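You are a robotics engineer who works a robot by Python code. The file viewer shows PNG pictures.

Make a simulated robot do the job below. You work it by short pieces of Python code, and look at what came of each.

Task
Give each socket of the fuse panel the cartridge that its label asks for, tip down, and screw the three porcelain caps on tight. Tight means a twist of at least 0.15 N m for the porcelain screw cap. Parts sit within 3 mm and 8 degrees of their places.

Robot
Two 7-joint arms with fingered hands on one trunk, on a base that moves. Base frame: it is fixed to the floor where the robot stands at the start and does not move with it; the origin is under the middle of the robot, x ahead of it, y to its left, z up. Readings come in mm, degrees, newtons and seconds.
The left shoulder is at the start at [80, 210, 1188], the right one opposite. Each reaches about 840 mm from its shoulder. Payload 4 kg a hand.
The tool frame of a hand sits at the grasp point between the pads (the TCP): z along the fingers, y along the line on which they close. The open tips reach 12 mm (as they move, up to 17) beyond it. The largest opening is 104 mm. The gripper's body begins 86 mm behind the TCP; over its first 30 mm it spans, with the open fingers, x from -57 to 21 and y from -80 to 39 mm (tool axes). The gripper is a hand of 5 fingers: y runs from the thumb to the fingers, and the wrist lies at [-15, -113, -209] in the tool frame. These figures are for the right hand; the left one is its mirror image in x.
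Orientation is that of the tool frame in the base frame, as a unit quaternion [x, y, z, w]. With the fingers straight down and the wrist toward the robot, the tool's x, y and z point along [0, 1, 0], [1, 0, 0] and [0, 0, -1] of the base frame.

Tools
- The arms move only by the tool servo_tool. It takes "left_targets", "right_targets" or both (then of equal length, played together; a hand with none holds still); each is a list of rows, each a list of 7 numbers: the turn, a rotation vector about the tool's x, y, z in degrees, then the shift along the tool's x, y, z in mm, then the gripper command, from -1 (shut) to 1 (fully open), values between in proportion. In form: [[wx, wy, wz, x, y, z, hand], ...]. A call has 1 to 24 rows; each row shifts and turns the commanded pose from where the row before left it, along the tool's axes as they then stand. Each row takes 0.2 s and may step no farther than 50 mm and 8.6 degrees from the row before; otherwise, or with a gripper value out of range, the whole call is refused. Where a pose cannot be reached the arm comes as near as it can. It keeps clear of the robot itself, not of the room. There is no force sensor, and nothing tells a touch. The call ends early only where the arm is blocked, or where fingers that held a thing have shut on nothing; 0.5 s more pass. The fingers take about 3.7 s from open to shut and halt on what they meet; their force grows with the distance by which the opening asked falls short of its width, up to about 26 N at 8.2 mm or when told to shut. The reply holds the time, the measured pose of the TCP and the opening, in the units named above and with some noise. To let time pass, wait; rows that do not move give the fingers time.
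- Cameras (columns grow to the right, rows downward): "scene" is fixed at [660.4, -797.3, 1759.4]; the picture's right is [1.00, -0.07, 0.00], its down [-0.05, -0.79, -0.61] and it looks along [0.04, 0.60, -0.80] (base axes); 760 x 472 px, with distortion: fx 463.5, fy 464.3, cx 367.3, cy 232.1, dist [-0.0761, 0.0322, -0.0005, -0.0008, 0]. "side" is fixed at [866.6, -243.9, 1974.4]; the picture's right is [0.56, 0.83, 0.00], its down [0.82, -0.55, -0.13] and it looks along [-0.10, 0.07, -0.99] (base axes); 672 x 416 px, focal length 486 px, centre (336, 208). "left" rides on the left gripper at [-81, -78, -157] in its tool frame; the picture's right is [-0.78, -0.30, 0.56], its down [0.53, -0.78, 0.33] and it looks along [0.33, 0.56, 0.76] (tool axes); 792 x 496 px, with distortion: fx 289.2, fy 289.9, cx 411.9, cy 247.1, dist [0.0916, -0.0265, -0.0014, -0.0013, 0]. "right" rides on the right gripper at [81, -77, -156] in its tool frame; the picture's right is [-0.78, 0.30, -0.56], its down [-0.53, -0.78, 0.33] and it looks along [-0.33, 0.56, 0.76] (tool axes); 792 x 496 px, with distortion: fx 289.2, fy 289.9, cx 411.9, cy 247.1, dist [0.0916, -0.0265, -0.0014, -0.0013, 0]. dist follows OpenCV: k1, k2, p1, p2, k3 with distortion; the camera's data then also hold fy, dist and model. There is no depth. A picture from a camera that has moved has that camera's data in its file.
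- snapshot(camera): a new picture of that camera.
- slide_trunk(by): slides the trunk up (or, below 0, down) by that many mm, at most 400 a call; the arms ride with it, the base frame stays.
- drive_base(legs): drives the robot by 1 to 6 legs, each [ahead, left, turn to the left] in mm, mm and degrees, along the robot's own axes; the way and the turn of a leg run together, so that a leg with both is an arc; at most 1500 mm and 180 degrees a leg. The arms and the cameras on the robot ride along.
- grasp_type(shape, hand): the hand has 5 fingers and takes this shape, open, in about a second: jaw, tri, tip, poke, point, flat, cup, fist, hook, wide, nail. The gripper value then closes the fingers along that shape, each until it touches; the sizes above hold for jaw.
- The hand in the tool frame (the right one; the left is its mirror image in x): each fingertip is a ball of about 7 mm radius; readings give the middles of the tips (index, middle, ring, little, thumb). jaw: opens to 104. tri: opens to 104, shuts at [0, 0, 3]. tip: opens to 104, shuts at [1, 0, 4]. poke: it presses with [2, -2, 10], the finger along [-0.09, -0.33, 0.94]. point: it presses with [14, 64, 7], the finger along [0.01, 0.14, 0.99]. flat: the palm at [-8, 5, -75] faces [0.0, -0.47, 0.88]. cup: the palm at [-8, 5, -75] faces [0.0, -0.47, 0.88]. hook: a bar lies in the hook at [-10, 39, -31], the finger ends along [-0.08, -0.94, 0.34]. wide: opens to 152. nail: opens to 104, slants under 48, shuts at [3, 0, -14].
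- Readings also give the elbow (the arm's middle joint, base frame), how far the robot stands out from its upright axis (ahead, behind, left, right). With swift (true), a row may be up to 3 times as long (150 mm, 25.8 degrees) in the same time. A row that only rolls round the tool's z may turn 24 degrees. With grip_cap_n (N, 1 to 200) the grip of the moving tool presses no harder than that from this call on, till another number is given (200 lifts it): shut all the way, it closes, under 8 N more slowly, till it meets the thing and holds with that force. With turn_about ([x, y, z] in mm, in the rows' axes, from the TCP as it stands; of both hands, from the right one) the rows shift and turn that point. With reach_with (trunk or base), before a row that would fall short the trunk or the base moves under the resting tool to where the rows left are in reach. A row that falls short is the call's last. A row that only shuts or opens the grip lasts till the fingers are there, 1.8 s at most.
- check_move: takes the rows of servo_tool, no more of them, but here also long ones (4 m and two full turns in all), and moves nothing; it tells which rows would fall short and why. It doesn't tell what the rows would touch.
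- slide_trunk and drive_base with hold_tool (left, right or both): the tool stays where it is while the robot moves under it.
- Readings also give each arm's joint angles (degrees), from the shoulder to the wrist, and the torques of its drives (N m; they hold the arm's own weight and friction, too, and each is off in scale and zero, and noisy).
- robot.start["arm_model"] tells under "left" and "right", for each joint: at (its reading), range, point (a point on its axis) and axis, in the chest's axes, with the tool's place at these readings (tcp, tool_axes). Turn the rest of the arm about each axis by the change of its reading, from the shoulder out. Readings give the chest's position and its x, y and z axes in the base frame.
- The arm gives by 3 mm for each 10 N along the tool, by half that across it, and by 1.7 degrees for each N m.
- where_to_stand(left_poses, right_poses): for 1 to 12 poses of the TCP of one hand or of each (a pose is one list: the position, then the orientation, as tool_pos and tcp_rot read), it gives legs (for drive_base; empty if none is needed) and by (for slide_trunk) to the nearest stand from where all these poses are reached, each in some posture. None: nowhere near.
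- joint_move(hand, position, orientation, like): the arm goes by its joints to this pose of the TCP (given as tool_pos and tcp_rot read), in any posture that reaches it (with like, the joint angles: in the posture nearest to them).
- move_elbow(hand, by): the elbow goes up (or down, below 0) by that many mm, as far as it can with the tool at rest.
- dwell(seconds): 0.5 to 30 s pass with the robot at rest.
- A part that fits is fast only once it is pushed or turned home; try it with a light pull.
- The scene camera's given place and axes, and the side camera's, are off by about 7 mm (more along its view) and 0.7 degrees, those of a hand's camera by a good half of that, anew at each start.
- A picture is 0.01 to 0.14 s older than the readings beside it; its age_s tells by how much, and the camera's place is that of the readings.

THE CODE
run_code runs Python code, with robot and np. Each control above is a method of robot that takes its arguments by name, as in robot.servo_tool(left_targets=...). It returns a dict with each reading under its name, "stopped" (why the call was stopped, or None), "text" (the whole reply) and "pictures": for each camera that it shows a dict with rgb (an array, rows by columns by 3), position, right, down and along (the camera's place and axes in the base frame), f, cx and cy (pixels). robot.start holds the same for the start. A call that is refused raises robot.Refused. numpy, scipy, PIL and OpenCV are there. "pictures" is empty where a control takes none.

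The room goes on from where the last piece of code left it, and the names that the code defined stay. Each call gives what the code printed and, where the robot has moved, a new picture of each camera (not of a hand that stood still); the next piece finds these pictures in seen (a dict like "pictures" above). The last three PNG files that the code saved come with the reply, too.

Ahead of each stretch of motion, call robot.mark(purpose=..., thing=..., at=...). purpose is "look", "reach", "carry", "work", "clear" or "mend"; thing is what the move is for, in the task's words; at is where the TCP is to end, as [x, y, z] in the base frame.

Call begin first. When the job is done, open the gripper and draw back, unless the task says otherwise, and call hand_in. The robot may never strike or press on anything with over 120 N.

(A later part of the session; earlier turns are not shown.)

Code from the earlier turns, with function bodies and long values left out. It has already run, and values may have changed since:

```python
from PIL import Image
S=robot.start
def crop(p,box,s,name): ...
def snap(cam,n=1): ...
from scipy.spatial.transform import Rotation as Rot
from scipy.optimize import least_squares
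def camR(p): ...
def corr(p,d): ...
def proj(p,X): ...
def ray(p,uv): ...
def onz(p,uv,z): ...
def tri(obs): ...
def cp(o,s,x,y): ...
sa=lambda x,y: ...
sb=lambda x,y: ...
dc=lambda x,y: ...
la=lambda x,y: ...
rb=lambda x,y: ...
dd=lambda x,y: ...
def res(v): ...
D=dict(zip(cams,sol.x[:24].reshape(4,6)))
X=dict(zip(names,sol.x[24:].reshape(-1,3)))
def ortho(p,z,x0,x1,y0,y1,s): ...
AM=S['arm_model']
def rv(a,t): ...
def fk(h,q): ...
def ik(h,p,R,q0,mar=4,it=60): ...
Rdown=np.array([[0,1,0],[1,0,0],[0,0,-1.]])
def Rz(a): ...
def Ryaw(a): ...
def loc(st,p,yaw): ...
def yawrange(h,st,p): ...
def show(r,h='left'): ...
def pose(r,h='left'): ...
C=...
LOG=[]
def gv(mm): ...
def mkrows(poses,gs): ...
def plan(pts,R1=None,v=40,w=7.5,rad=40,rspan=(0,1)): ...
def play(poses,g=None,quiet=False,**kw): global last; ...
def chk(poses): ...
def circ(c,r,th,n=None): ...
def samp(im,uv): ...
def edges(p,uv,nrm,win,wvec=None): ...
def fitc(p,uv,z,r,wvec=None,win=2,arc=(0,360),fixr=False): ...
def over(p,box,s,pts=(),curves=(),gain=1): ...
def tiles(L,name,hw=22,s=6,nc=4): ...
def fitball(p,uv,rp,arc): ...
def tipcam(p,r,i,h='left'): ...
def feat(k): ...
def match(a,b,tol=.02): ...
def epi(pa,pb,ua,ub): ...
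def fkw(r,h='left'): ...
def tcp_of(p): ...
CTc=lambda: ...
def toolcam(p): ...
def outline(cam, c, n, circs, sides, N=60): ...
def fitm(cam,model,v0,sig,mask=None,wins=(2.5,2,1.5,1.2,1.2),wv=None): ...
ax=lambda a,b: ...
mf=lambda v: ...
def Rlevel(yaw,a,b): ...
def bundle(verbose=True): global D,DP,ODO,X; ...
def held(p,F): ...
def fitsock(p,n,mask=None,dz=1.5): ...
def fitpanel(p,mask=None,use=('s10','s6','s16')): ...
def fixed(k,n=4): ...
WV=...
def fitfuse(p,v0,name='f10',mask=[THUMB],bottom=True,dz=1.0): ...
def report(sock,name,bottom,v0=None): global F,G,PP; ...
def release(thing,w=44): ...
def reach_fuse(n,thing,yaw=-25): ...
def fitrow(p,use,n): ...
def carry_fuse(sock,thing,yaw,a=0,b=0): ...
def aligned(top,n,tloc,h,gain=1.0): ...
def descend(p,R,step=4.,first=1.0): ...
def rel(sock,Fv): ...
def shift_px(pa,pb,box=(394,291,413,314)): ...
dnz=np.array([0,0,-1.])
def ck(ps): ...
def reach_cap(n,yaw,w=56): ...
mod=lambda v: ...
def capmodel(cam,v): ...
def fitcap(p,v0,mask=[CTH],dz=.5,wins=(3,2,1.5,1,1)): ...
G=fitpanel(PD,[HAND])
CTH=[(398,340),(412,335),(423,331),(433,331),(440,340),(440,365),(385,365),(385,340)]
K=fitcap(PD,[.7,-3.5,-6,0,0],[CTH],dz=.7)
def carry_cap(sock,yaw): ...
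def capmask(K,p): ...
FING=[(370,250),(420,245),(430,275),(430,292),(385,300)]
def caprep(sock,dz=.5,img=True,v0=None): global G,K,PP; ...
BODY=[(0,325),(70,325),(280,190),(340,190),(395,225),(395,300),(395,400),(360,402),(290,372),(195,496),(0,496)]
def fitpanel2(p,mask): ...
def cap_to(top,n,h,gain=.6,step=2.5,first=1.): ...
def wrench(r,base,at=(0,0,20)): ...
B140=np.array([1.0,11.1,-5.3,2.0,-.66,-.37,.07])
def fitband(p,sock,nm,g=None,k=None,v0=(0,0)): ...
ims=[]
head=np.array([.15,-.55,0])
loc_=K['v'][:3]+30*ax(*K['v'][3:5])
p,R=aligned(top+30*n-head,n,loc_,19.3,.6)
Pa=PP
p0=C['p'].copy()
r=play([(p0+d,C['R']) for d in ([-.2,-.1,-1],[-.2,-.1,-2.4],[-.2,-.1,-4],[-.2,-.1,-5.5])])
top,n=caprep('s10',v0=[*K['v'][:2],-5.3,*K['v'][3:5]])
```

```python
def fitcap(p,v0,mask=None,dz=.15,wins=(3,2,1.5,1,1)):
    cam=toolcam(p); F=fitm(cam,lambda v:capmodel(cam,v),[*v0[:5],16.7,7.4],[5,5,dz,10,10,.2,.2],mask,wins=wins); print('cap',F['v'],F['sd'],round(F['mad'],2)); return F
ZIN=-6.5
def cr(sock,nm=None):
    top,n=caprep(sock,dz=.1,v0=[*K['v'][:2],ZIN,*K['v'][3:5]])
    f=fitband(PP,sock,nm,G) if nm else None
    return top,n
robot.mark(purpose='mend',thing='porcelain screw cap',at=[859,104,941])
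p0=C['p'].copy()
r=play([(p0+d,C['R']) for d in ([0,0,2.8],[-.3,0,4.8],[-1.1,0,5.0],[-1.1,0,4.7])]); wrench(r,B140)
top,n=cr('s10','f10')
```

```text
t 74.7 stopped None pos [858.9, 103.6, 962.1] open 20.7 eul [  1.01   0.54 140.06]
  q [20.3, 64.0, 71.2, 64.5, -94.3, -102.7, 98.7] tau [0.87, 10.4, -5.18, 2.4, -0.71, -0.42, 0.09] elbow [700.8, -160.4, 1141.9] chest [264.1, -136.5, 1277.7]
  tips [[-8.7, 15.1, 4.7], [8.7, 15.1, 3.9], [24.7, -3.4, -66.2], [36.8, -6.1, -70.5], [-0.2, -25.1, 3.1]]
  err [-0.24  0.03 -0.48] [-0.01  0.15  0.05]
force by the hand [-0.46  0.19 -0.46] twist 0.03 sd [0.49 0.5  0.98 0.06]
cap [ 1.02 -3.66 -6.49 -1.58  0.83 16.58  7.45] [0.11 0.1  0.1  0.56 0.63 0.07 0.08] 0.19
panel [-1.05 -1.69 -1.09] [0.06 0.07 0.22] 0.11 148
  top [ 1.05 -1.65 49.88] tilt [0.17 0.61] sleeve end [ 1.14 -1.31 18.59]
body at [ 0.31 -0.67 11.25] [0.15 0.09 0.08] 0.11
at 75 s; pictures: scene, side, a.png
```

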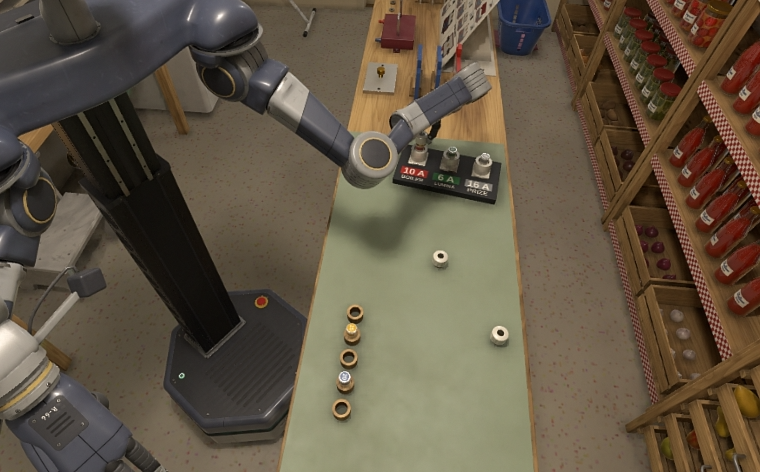

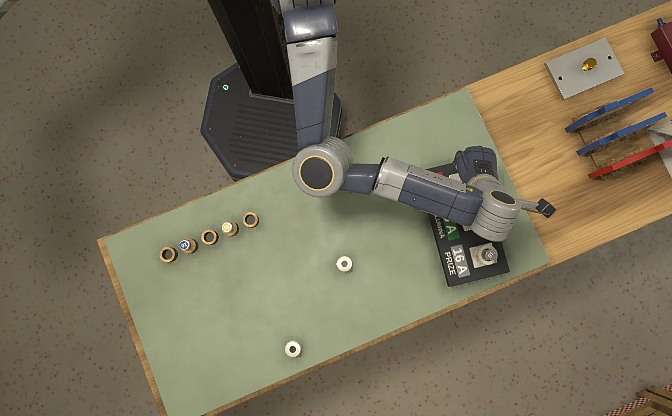

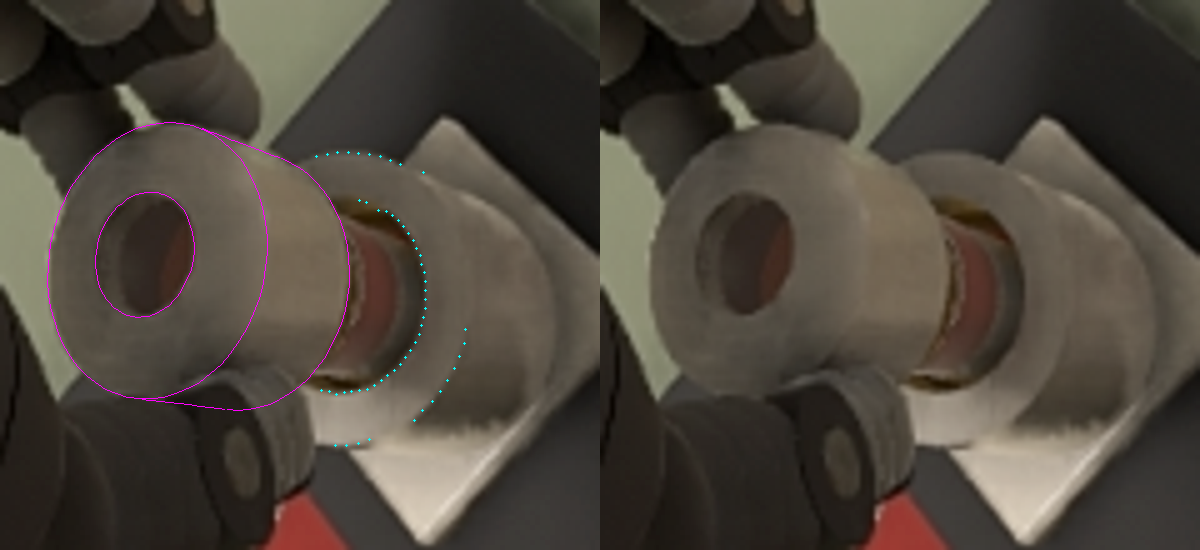

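```python
p0=C['p'].copy()
r=play([(p0+d,C['R']) for d in ([-.7,.9,0],[-.7,.9,-.3])]); wrench(r,B140)
top,n=cr('s10','f10')
```

```text
t 75.4 stopped None pos [858.6, 104.7, 959.9] open 20.7 eul [  1.01   0.54 140.06]
  q [20.4, 63.9, 71.3, 64.6, -94.2, -102.6, 98.6] tau [0.82, 11.3, -5.01, 2.49, -0.65, -0.39, 0.11] elbow [700.8, -160.9, 1139.1] chest [264.1, -136.5, 1277.8]
  tips [[-8.7, 15.1, 4.7], [8.7, 15.1, 3.9], [24.7, -3.4, -66.2], [36.8, -6.1, -70.5], [-0.2, -25.1, 3.1]]
  err [ 0.16  0.23 -2.38] [-0.01  0.15  0.05]
force by the hand [ 0.04 -0.14  0.16] twist 0.06 sd [0.49 0.5  0.98 0.06]
cap [ 0.92 -3.67 -6.5  -0.94  0.65 16.59  7.41] [0.1  0.1  0.1  0.48 0.62 0.07 0.08] 0.19
panel [-0.42 -0.84 -0.07] [0.06 0.07 0.22] 0.2 147
  top [ 0.31 -0.65 48.97] tilt [-0.06  0.  ] sleeve end [ 0.28 -0.65 17.67]
body at [ 0.34 -0.66 11.28] [0.16 0.09 0.09] 0.1
at 75 s; pictures: scene, side, a.png
```

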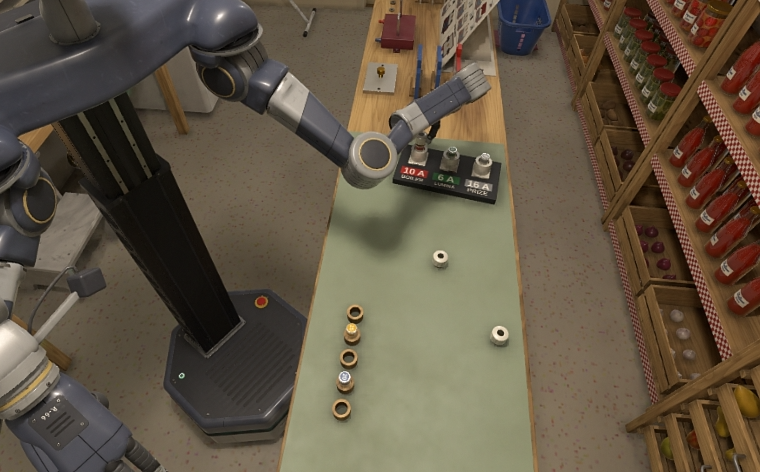

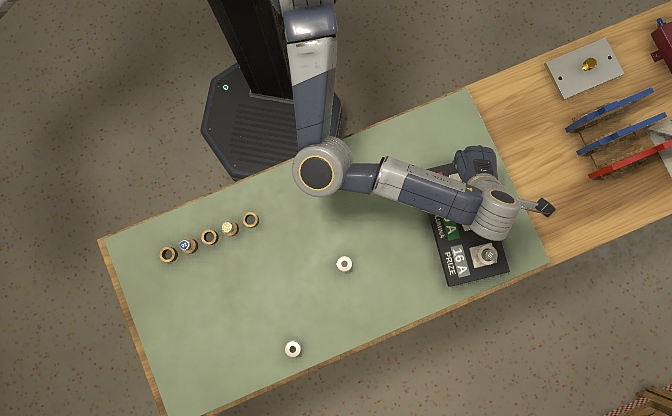

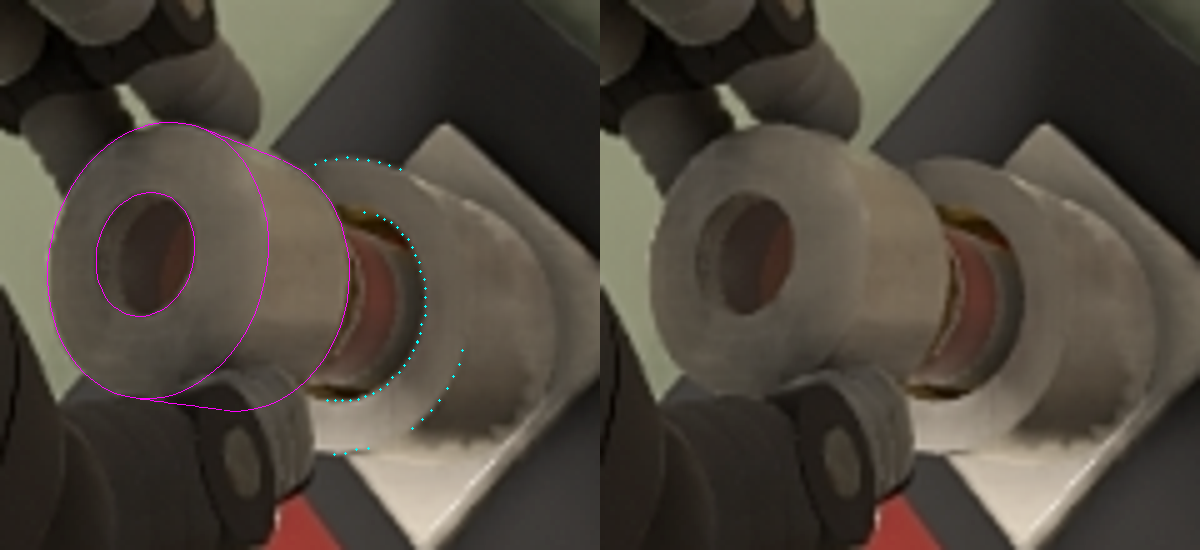

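```python
robot.mark(purpose='carry',thing='porcelain screw cap',at=[859,105,941])
p0=C['p'].copy()
r=play([(p0+d,C['R']) for d in ([0,.05,-.8],[0,.1,-2],[0,.2,-3.5])]); wrench(r,B140)
top,n=cr('s10','f10')
```

```text
t 76.4 stopped None pos [859.1, 106.2, 956.9] open 20.7 eul [  1.01   0.54 140.06]
  q [20.5, 63.6, 71.4, 64.2, -93.9, -102.3, 99.0] tau [1.0, 10.5, -4.97, 2.43, -0.62, -0.41, 0.05] elbow [700.3, -159.9, 1141.1] chest [264.1, -136.5, 1277.8]
  tips [[-8.7, 15.1, 4.7], [8.7, 15.1, 3.9], [24.7, -3.4, -66.2], [36.8, -6.1, -70.5], [-0.2, -25.1, 3.1]]
  err [ 0.66  1.53 -1.88] [-0.01  0.15  0.05]
force by the hand [-0.45  0.12 -0.98] twist -0.01 sd [0.49 0.5  0.98 0.06]
cap [ 0.99 -3.68 -6.5  -1.51  0.76 16.59  7.44] [0.11 0.1  0.1  0.53 0.58 0.07 0.08] 0.19
panel [-0.69 -1.27 -0.5 ] [0.06 0.08 0.22] 0.2 142
  top [ 0.62 -0.44 45.4 ] tilt [0.16 0.53] sleeve end [ 0.71 -0.15 14.1 ]
body at [ 0.21 -0.75 11.21] [0.17 0.11 0.11] 0.19
at 76 s; pictures: scene, left, side, a.png
```

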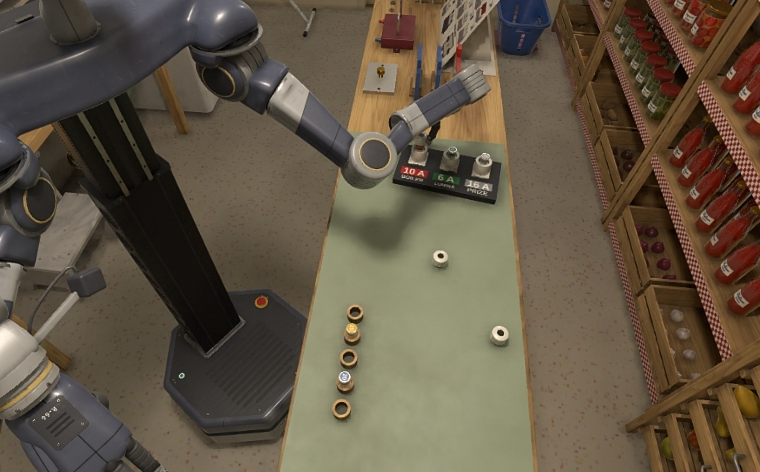

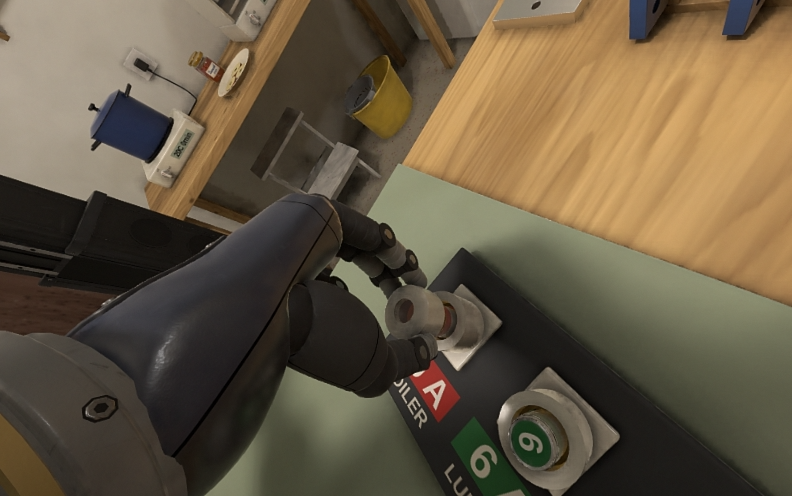

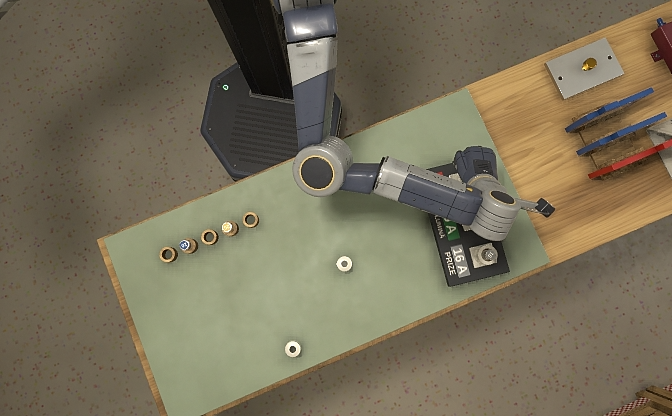

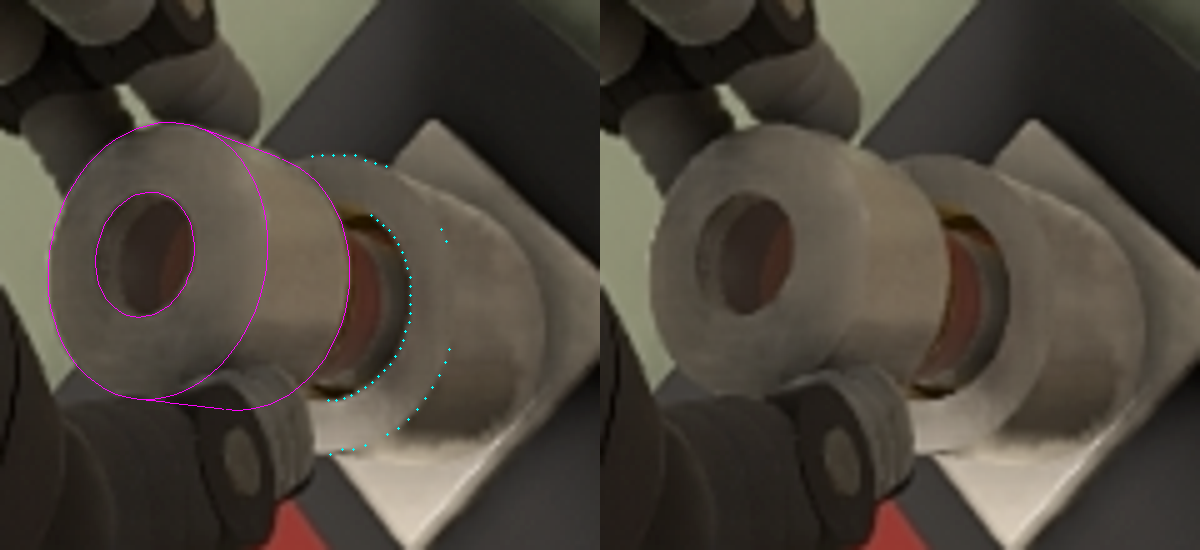

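```python
r=play(descend(C['p']+[-.55,.3,-12.3],C['R'],step=3.5,first=2)); wrench(r,B140)
top,n=cr('s10')
```

```text
t 77.5 stopped None pos [859.4, 107.5, 945.0] open 20.7 eul [  1.11   0.49 140.06]
  q [21.0, 62.6, 71.8, 63.0, -93.0, -101.4, 100.1] tau [1.05, 10.75, -5.3, 3.18, -0.65, -0.02, 0.17] elbow [698.6, -157.4, 1132.4] chest [264.0, -136.6, 1277.8]
  tips [[-8.7, 15.1, 4.7], [8.7, 15.1, 3.9], [24.7, -3.4, -66.2], [36.8, -6.1, -70.5], [-0.2, -25.1, 3.1]]
  err [ 1.51  2.53 -1.48] [-0.06  0.25  0.05]
force by the hand [ 0.86  1.08 -0.56] twist 0.05 sd [0.49 0.5  0.98 0.06]
cap [ 0.74 -3.58 -6.5   0.78  0.19 16.63  7.44] [0.09 0.09 0.1  0.44 0.61 0.07 0.07] 0.19
panel [-1.7  -0.14  0.48] [0.07 0.09 0.26] 0.2 112
  top [ 0.83  1.08 33.27] tilt [-0.94 -1.62] sleeve end [0.31 0.2  1.99]
at 78 s; pictures: scene, left, side, a.png
```

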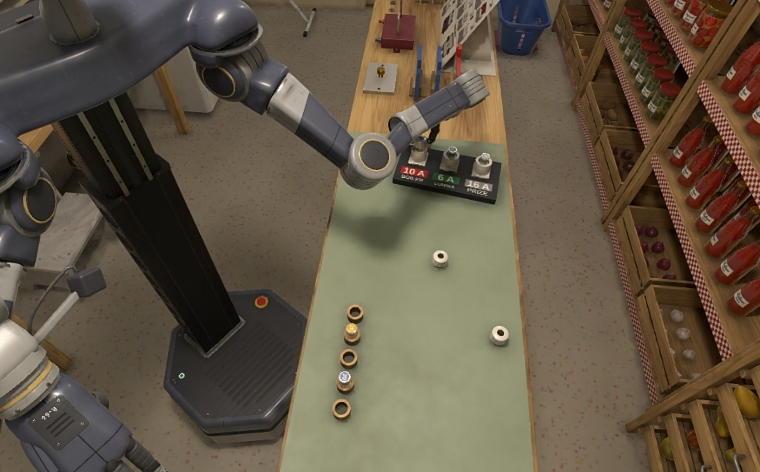

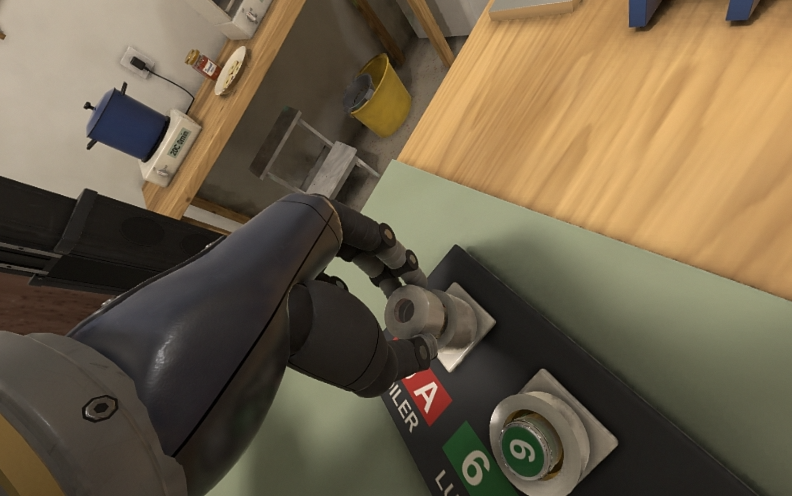

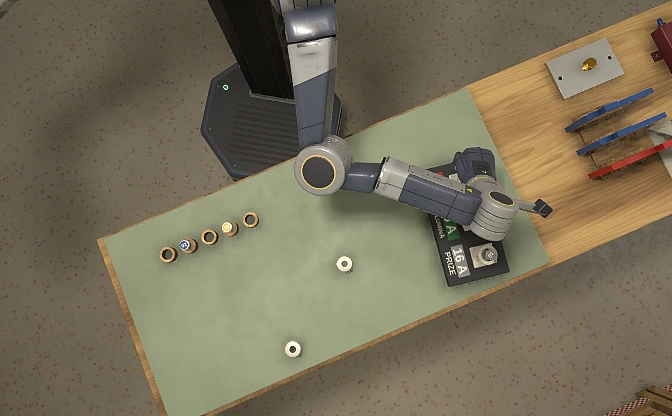

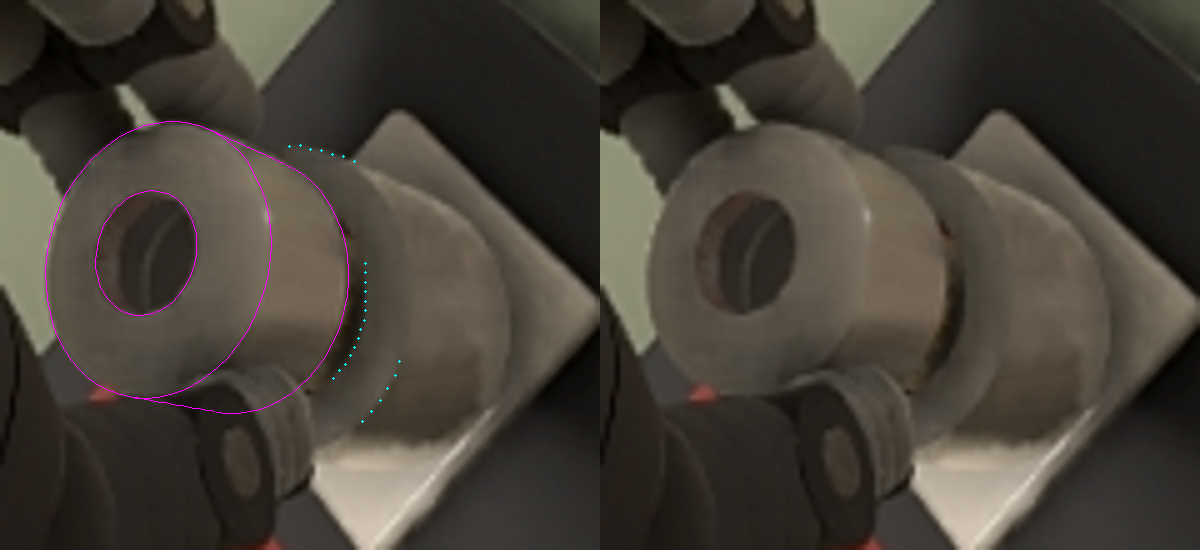

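```python
r=play(descend(C['p']+[-.9,-1.2,-5],C['R'],step=1.6,first=.3)); wrench(r,B140)
top,n=cr('s10')
```

```text
t 78.5 stopped None pos [858.9, 105.2, 943.9] open 20.6 eul [  0.8    0.64 140.06]
  q [20.5, 62.1, 71.9, 63.5, -92.7, -101.1, 100.3] tau [0.57, 7.68, -2.68, 1.45, -0.15, -1.13, 0.0] elbow [694.5, -158.2, 1130.7] chest [263.9, -136.7, 1277.9]
  tips [[-9.4, 14.6, 4.2], [9.6, 13.4, 4.5], [24.7, -3.4, -66.2], [36.8, -6.1, -70.5], [0.2, -25.8, 3.2]]
  err [1.91 1.43 2.42] [ 0.09 -0.06  0.06]
force by the hand [-3.18 -1.15 -6.91] twist 0.12 sd [0.48 0.5  0.98 0.06]
cap [ 1.05 -3.66 -6.5  -1.41  0.74 16.65  7.4 ] [0.1  0.09 0.1  0.47 0.58 0.07 0.08] 0.19
panel [-0.3   0.01  0.3 ] [0.07 0.09 0.27] 0.2 107
  top [-0.31 -0.29 31.55] tilt [0.16 0.68] sleeve end [-0.22  0.09  0.25]
at 79 s; pictures: scene, side, a.png
```

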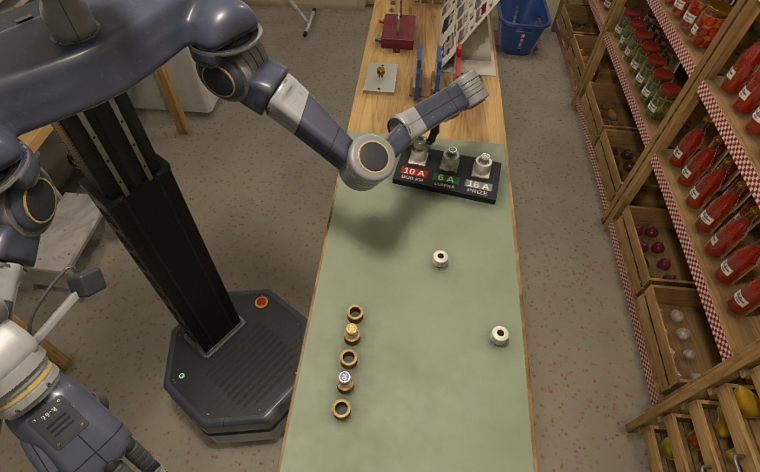

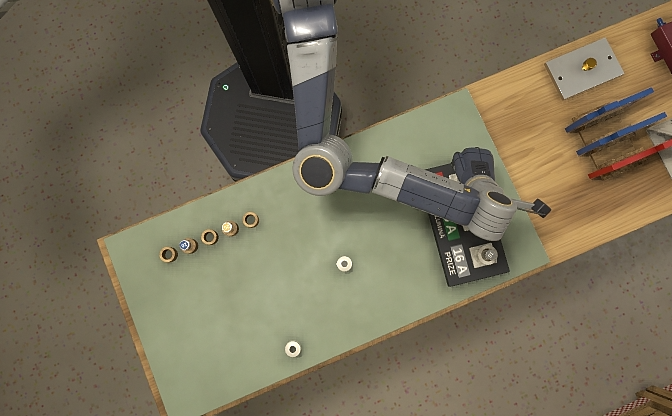

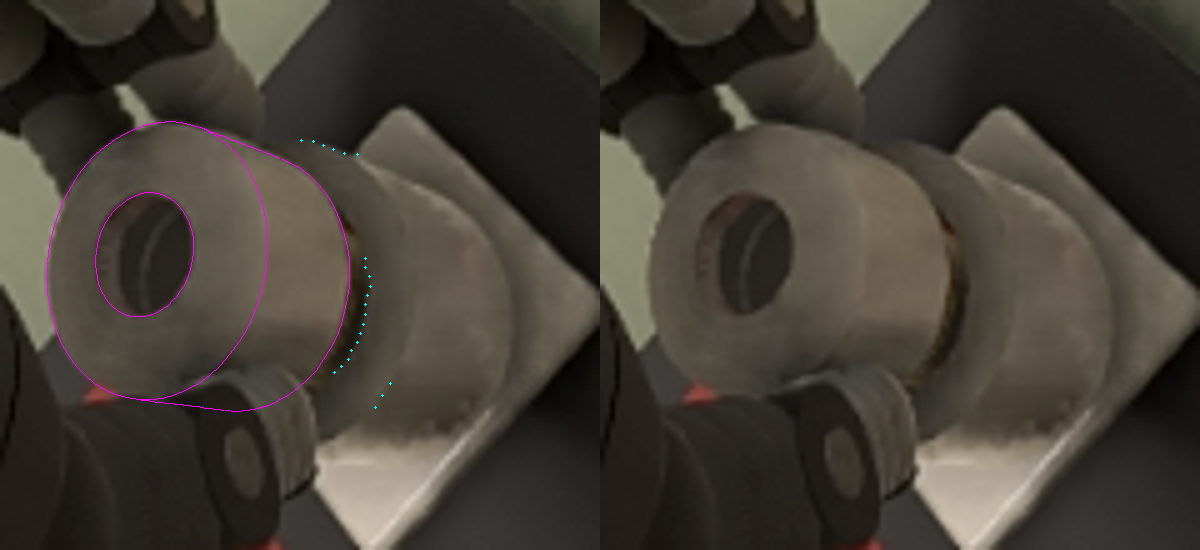

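```python
def yaw_of(R): return Rot.from_matrix(R@Rdown.T).as_euler('xyz',degrees=True)[2]
def turn_poses(ang,shift,piv,w=8.4):
    p0,R0=C['p'].copy(),C['R'].copy(); c=p0+R0@piv
    for n in range(1,90):
        k=np.arange(n)+.5; wv=np.minimum(1,np.minimum(k,n-k)/1.5+.15); u=np.cumsum(wv)/wv.sum()
        if (wv/wv.sum()).max()*abs(ang)<=w: break
    return [(c+np.array(shift)*a-Rz(ang*a)@R0@piv,Rz(ang*a)@R0) for a in u]
PIV=np.array([.85,-3.5,3.5])
robot.mark(purpose='work',thing='porcelain screw cap',at=[860,104,941])
Pa=PP
r=play(turn_poses(-60,[1.5,1.0,.3],PIV))
top,n=cr('s10')
```

```text
t 80.6 stopped None pos [861.9, 107.0, 941.8] open 22.0 eul [ 0.76  0.52 80.49]
  q [2.7, 48.8, 75.2, 91.8, -71.9, -74.6, 40.4] tau [0.78, 6.21, -4.07, 3.05, -0.05, 0.29, 0.02] elbow [618.7, -198.5, 1075.2] chest [262.5, -137.0, 1277.1]
  tips [[-9.1, 14.6, 3.6], [9.1, 15.4, 3.6], [24.7, -3.4, -66.2], [36.8, -6.1, -70.5], [0.5, -25.2, 2.8]]
  err [-0.22  1.87  0.02] [ 0.1  -0.16  0.48]
cap [ 1.49 -3.38 -6.5  -1.65  1.14 16.69  7.43] [0.09 0.09 0.1  0.43 0.58 0.07 0.07] 0.2
panel [-1.59 -0.32 -1.26] [0.05 0.06 0.15] 0.2 185
  top [-0.29  0.17 30.76] tilt [1.   0.42] sleeve end [ 0.25  0.4  -0.54]
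at 81 s; pictures: scene, left, side, a.png
```

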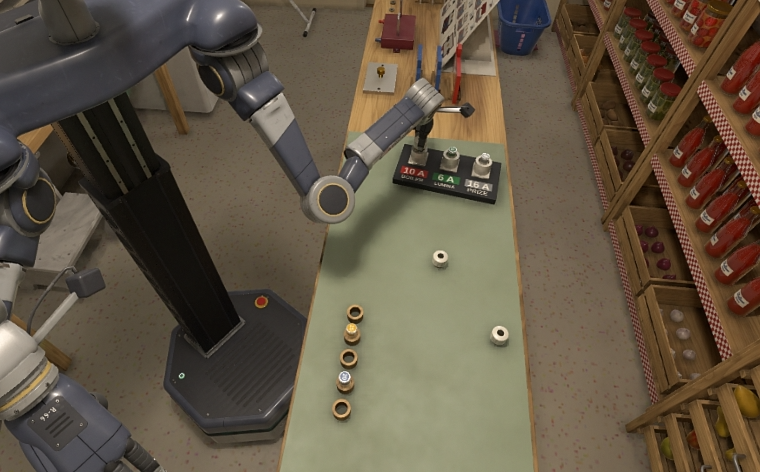

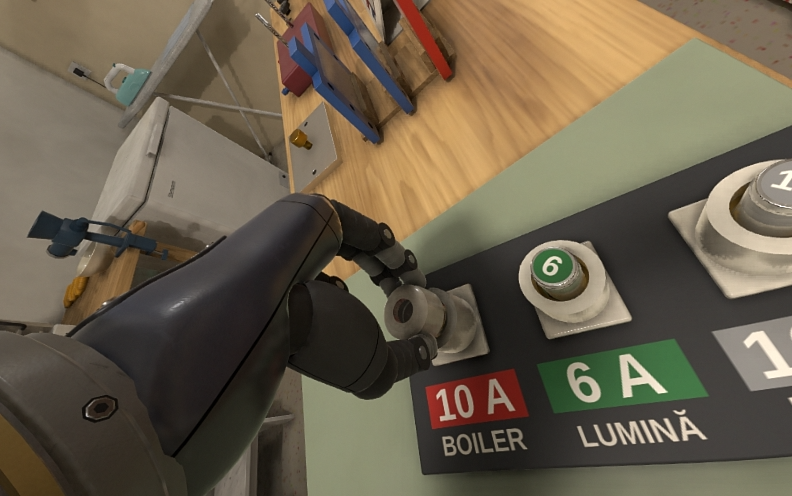

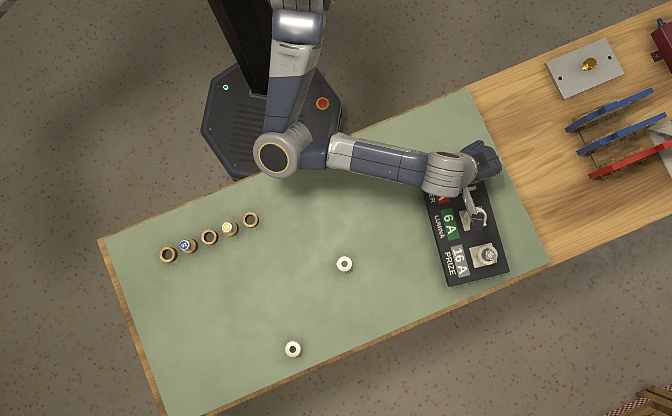

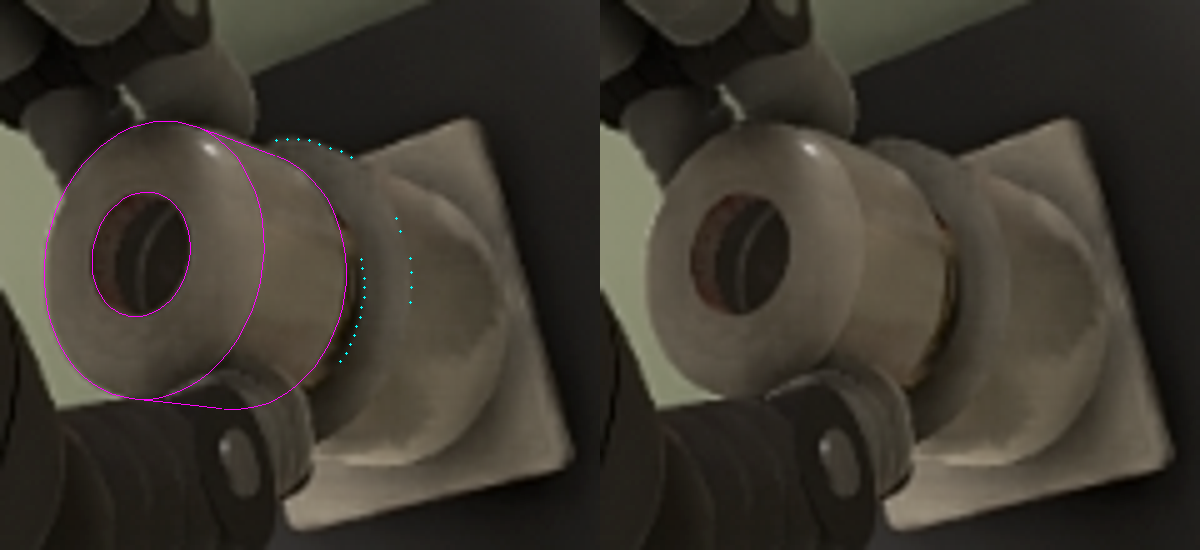

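```python
def linkR(q):
    m=AM['left']; R=np.eye(3); Rs=[];A=[]
    for i in range(7):
        a=np.array(m['axis'][i]); A.append(R@a); R=R@rv(a,np.radians(q[i]-m['at'][i])); Rs.append(R)
    return Rs,A
def greg(q):
    Rs,A=linkR(q); Y=np.zeros((7,28))
    for j in range(7):
        for i in range(j,7): Y[j,3*i:3*i+3]=np.cross([0,0,1.],A[j])@Rs[i]
        Y[j,21+j]=1
    return Y
SG=np.array([.35,.5,.35,.4,.07,.11,.04])
LOADED=[20.5,23.5,40.5,57.0,69.1,69.9,70.9,71.4,73.9,77.5,78.5,80.6]
FREE=[r for c,r in LOG if r['time'] not in LOADED]+[S]
def gfit():
    global GP,GS
    Y=np.array([greg(r['left_joint angles']) for r in FREE]); T=np.array([r['left_joint torques'] for r in FREE])
    f=lambda v:np.r_[((Y@v[:28]*(1+v[28:])-T)/SG).ravel(),v[:21]/5,v[21:28]/(2*SG),v[28:]/.04]
    s=least_squares(f,np.zeros(35)); GP,GS=s.x[:28],1+s.x[28:]; print(len(FREE),'rms',(Y@GP*GS-T).std(0),GS)
gfit()
def W(r=None):
    r=last if r is None else r; return wrench(r,greg(r['left_joint angles'])@GP*GS,at=(.85,-3.5,5))
for c_,r_ in LOG[-4:]: print(r_['time'],end=' '); W(r_)
print(C['p']+C['R']@PIV, ck(turn_poses(-150,[1,1,-2],PIV)))
```

```text
31 rms [0.3  0.41 0.28 0.34 0.06 0.08 0.05] [1.   0.97 1.03 1.01 0.99 1.01 1.  ]
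76.4 force by the hand [-0.2  0.2 -0.7] twist -0.0 sd [0.51 0.52 0.97 0.06]
77.5 force by the hand [ 1.3   1.24 -0.24] twist 0.06 sd [0.51 0.51 0.97 0.06]
78.5 force by the hand [-2.95 -1.23 -6.57] twist 0.1 sd [0.51 0.52 0.97 0.06]
80.6 force by the hand [ 0.21 -0.12 -4.04] twist -0.01 sd [0.51 0.67 1.12 0.06]
[860.62 101.8  938.34] every row is in reach
at 81 s; pictures: scene, side
```

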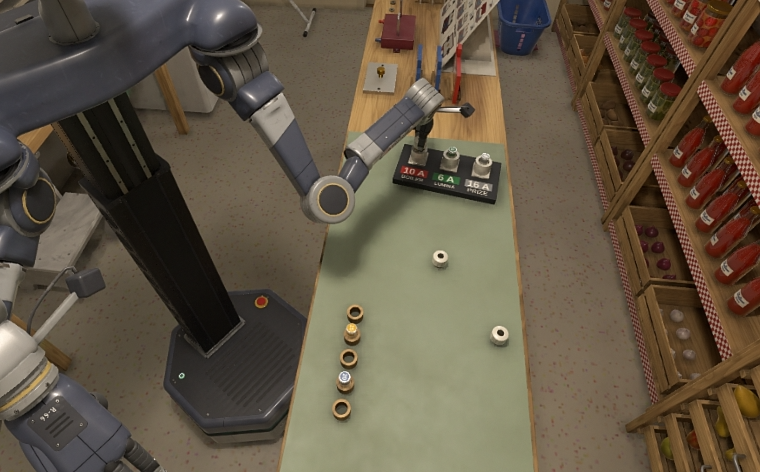

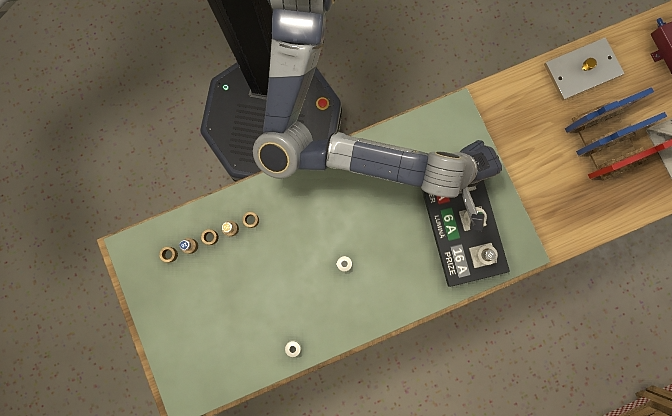

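```python
r=play(turn_poses(-140,[1.5,.8,-1.8],PIV)); W()
top,n=cr('s10')
```

```text
t 84.7 stopped None pos [863.4, 100.1, 941.6] open 22.4 eul [  0.81   0.37 -59.73]
  q [61.3, 37.4, 26.8, 77.2, 22.6, -114.7, -89.8] tau [0.74, 8.42, -0.86, 3.78, 0.13, -0.37, 0.0] elbow [628.5, 1.9, 1033.4] chest [263.9, -135.1, 1277.6]
  tips [[-9.1, 14.6, 3.6], [8.3, 15.3, 3.8], [24.7, -3.4, -66.2], [36.8, -6.1, -70.5], [0.5, -25.2, 2.8]]
  err [0.3  1.02 1.62] [-0.28 -0.06  0.27]
force by the hand [-1.3   0.87 -2.41] twist -0.06 sd [0.55 0.55 1.02 0.06]
cap [ 1.35 -2.85 -6.5  -1.37  0.64 16.67  7.42] [0.09 0.09 0.1  0.41 0.54 0.06 0.07] 0.19
panel [ 0.29  0.15 -0.86] [0.77 0.27 1.55] 0.15 32
  top [ 0.15 -0.05 29.98] tilt [-0.31 -0.51] sleeve end [-0.02 -0.33 -1.32]
at 85 s; pictures: scene, left, side, a.png
```

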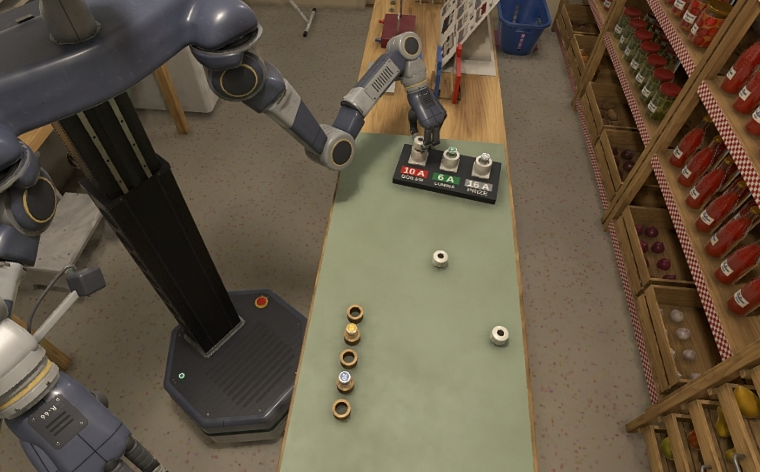

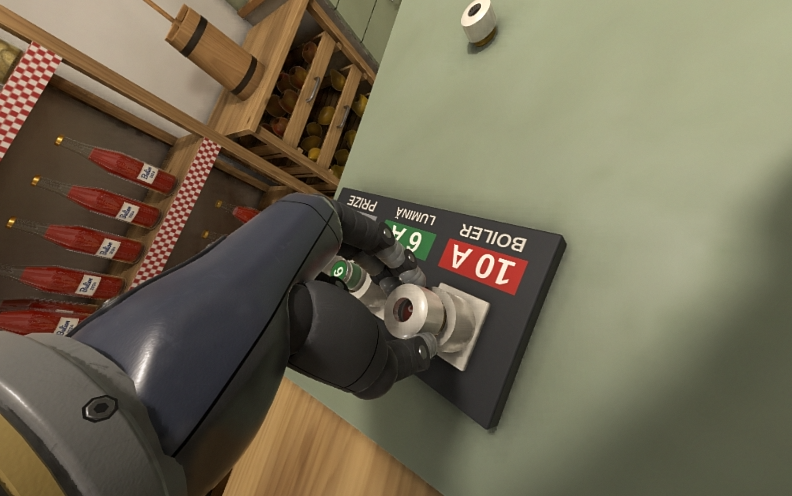

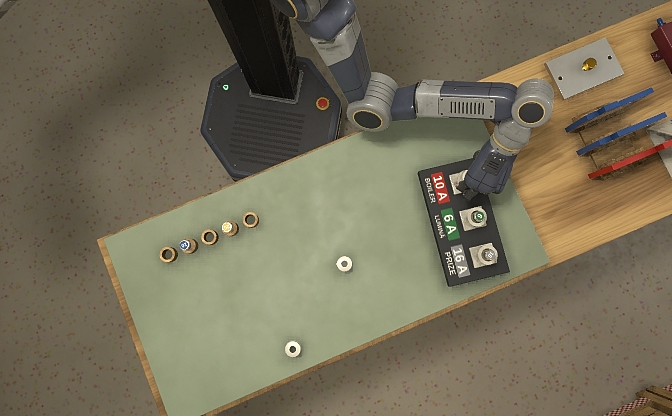

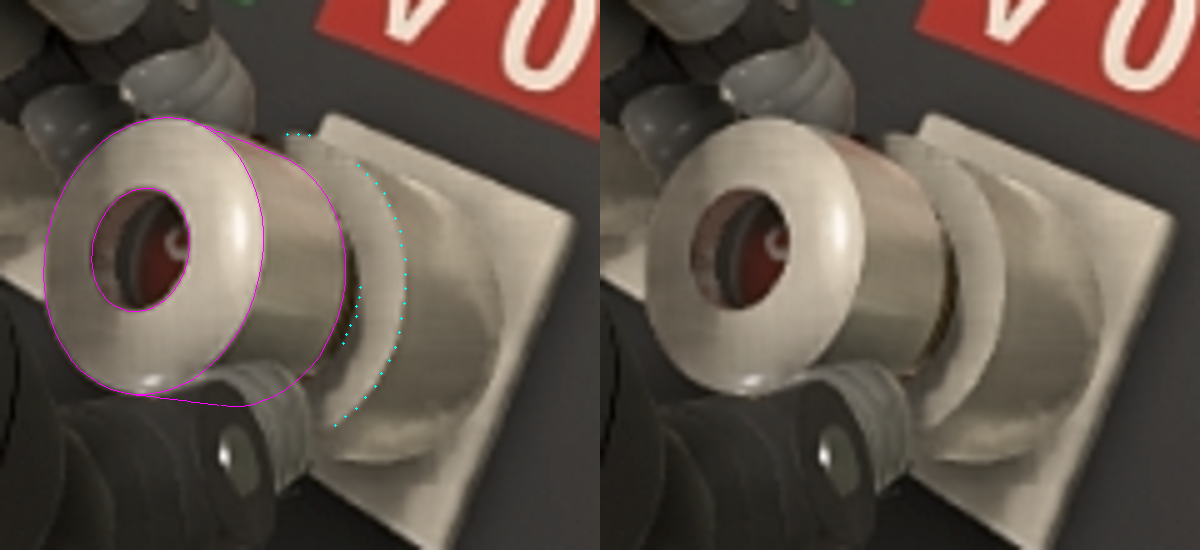

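```python
PIV=np.array([1.0,-3.0,3.5])
def backswing(ang,w=19):
    global last
    for n in range(1,30):
        k=np.arange(n)+.5; wv=np.minimum(1,np.minimum(k,n-k)/2+.1); wv/=wv.sum()
        if wv.max()*ang<=w: break
    rows=[[0,0,-float(a*ang),0,0,0,C['g']] for a in wv]
    r=robot.servo_tool(left_targets=rows,turn_about=PIV.tolist())
    c=C['p']+C['R']@PIV; C['R']=C['R']@Rz(-ang); C['p']=c-C['R']@PIV; last=r
    LOG.append((dict(C),{k:v for k,v in r.items() if k!='pictures'})); show(r); p,R=pose(r); print('  err',p-C['p'],Rot.from_matrix(R@C['R'].T).as_rotvec(degrees=True))
    if r['stopped']: print(r['text']); raise RuntimeError('stopped')
    FREE.append(LOG[-1][1]); return r
def loosen(w=46):
    r=play([(C['p'],C['R'])],gv(w),quiet=True); assert r['left_opening']>w-4; FREE.append(LOG[-1][1]); return r
robot.mark(purpose='work',thing='porcelain screw cap',at=[858,104,942])
r=loosen(); show(r); W()
c=C['p']+C['R']@PIV; Rn=Ryaw(-60)
play([(c+[-.5,-.5,1]-Rn@PIV,Rn)],quiet=True)
backswing(205); gfit()
top,n=cr('s10'); print(C['p']+C['R']@PIV)
tp,tR=tcp_of(PP); print('socket axis in tool',tR.T@(X['s10']+G['v']+[0,0,20]-tp))
```

```text
t 86.2 stopped None pos [863.7, 100.3, 940.4] open 46.4 eul [  0.62   0.54 -59.87]
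  q [61.3, 37.3, 26.8, 77.1, 22.5, -114.7, -89.9] tau [0.75, 10.39, -1.62, 4.02, 0.61, -0.13, 0.02] elbow [627.9, 3.9, 1029.4] chest [263.8, -135.6, 1277.5]
  tips [[-9.0, 30.7, 3.3], [8.6, 30.0, 4.1], [24.8, -5.7, -57.3], [36.4, -7.9, -62.1], [1.1, -30.8, 2.9]]
force by the hand [0.12 0.53 0.46] twist -0.03 sd [0.55 0.55 1.02 0.06]
t 89.8 stopped None pos [860.2, 105.7, 939.2] open 46.3 eul [  0.15   0.05 145.28]
  q [26.3, 56.2, 56.8, 59.9, -79.6, -110.7, 107.3] tau [0.56, 10.53, -4.58, 3.1, -0.5, -0.64, 0.04] elbow [690.4, -128.8, 1102.2] chest [264.0, -136.1, 1277.9]
  tips [[-9.0, 30.7, 3.3], [8.6, 30.0, 4.1], [25.4, -6.8, -55.5], [36.5, -8.1, -62.1], [1.1, -30.8, 2.9]]
  err [ 0.09  1.42 -1.83] [-0.15  0.05  0.28]
33 rms [0.29 0.43 0.28 0.33 0.06 0.08 0.05] [1.   0.97 1.02 1.01 0.99 1.01 1.  ]
cap [-0.1  -3.06 -6.5   5.19  3.51 16.63  7.3 ] [0.13 0.17 0.1  0.75 0.95 0.1  0.1 ] 0.16
panel [-1.85 -1.   -0.73] [0.08 0.1  0.34] 0.2 92
  top [ 2.18  0.89 27.17] tilt [-5.89 -2.38] sleeve end [-1.04 -0.41 -3.93]
[862.   101.74 937.53]
socket axis in tool [ 1.86 -1.77  0.68]
at 90 s; pictures: scene, left, side, a.png
```

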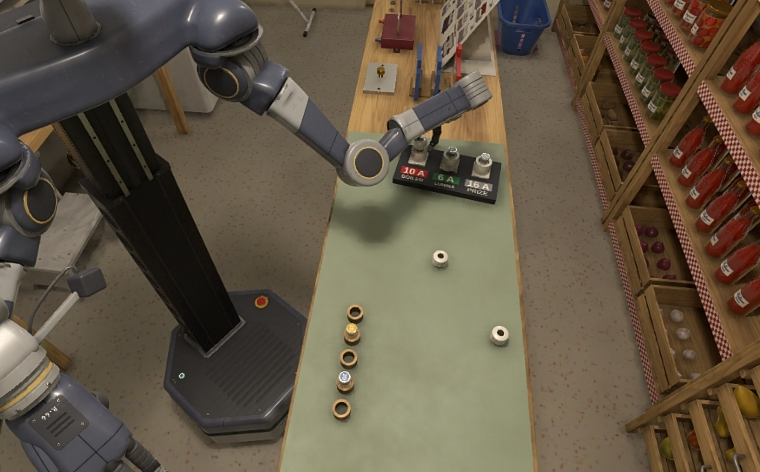

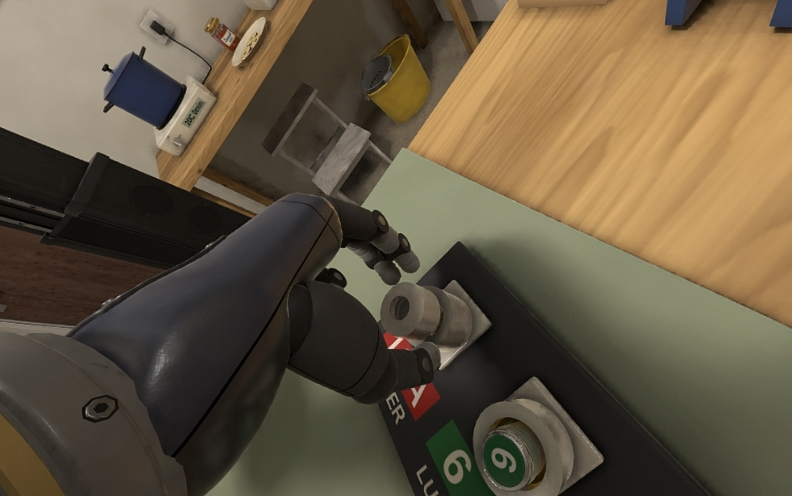

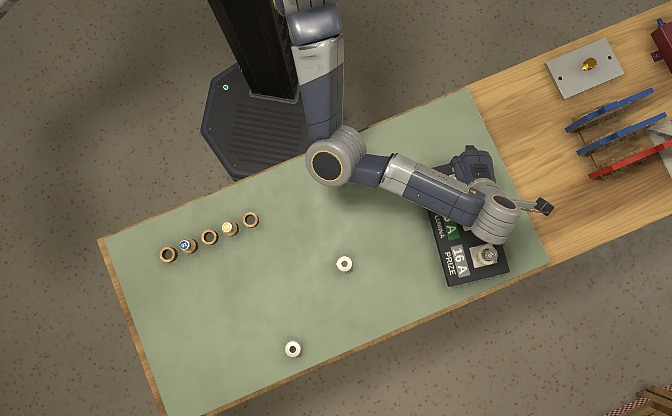

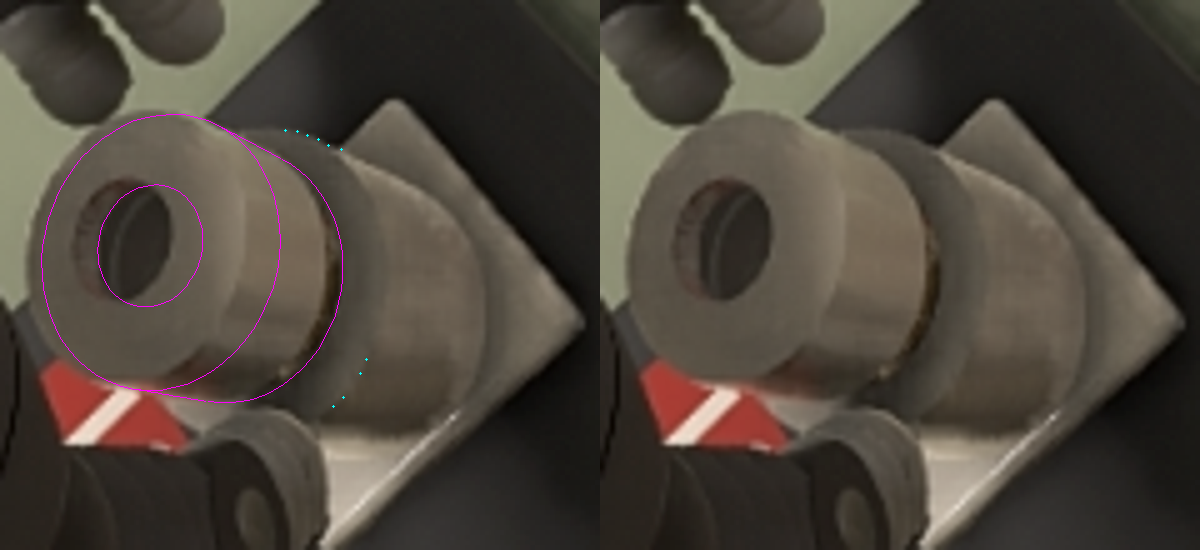

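```python
def seated(sock,h0,img=True):
    global PP,G,K
    PP=snap('left',3); q=corr(PP,D['left'])
    mk={'cv':outline(q,X[sock]+[-1,-.5,h0-.7],dnz,[(1.8,17.5,0),(21.7,17.5,1)],[])}
    G=fitpanel2(PP,[CTH,FING,capmask(mk,PP),BODY]); th=np.linspace(0,2*np.pi,72)
    mod=lambda v:outline(q,X[sock]+G['v']+v[:3],np.array([np.radians(v[3]),np.radians(v[4]),-1]),[(1.8,v[5],0),(21.7,v[5],1),(0,7.42,0)],[(2.5,21,v[5])])
    best=None
    for h in (h0-3,h0,h0+3):
        k=fitm(q,mod,[0,0,h,0,0,16.65],[.1,.1,5,.3,.3,.15],[CTH],wins=(3,2,1.5,1,1))
        if best is None or len(k['e'])>len(best['e']): best=k
    k=best; tp,tR=tcp_of(PP); t=tR.T@(X[sock]+G['v']+k['v'][:3]-tp); print('seated',k['v'],round(k['mad'],2),len(k['e']),'top in tool',t)
    if img: Image.fromarray(np.hstack([over(PP,(375,260,495,370),5,[G['e']],k['cv'],1.1),over(PP,(375,260,495,370),5,[],[],1.1)])).save('a.png')
    return k['v'][2],t
h,t=seated('s10',29.5)
```

```text
panel [-1.86 -1.   -0.76] [0.08 0.1  0.34] 0.2 92
seated [ 0.   -0.01 29.73 -0.06  0.11 16.62] 0.2 143 top in tool [ 1.9  -1.77 -9.02]
at 90 s; pictures: a.png
```

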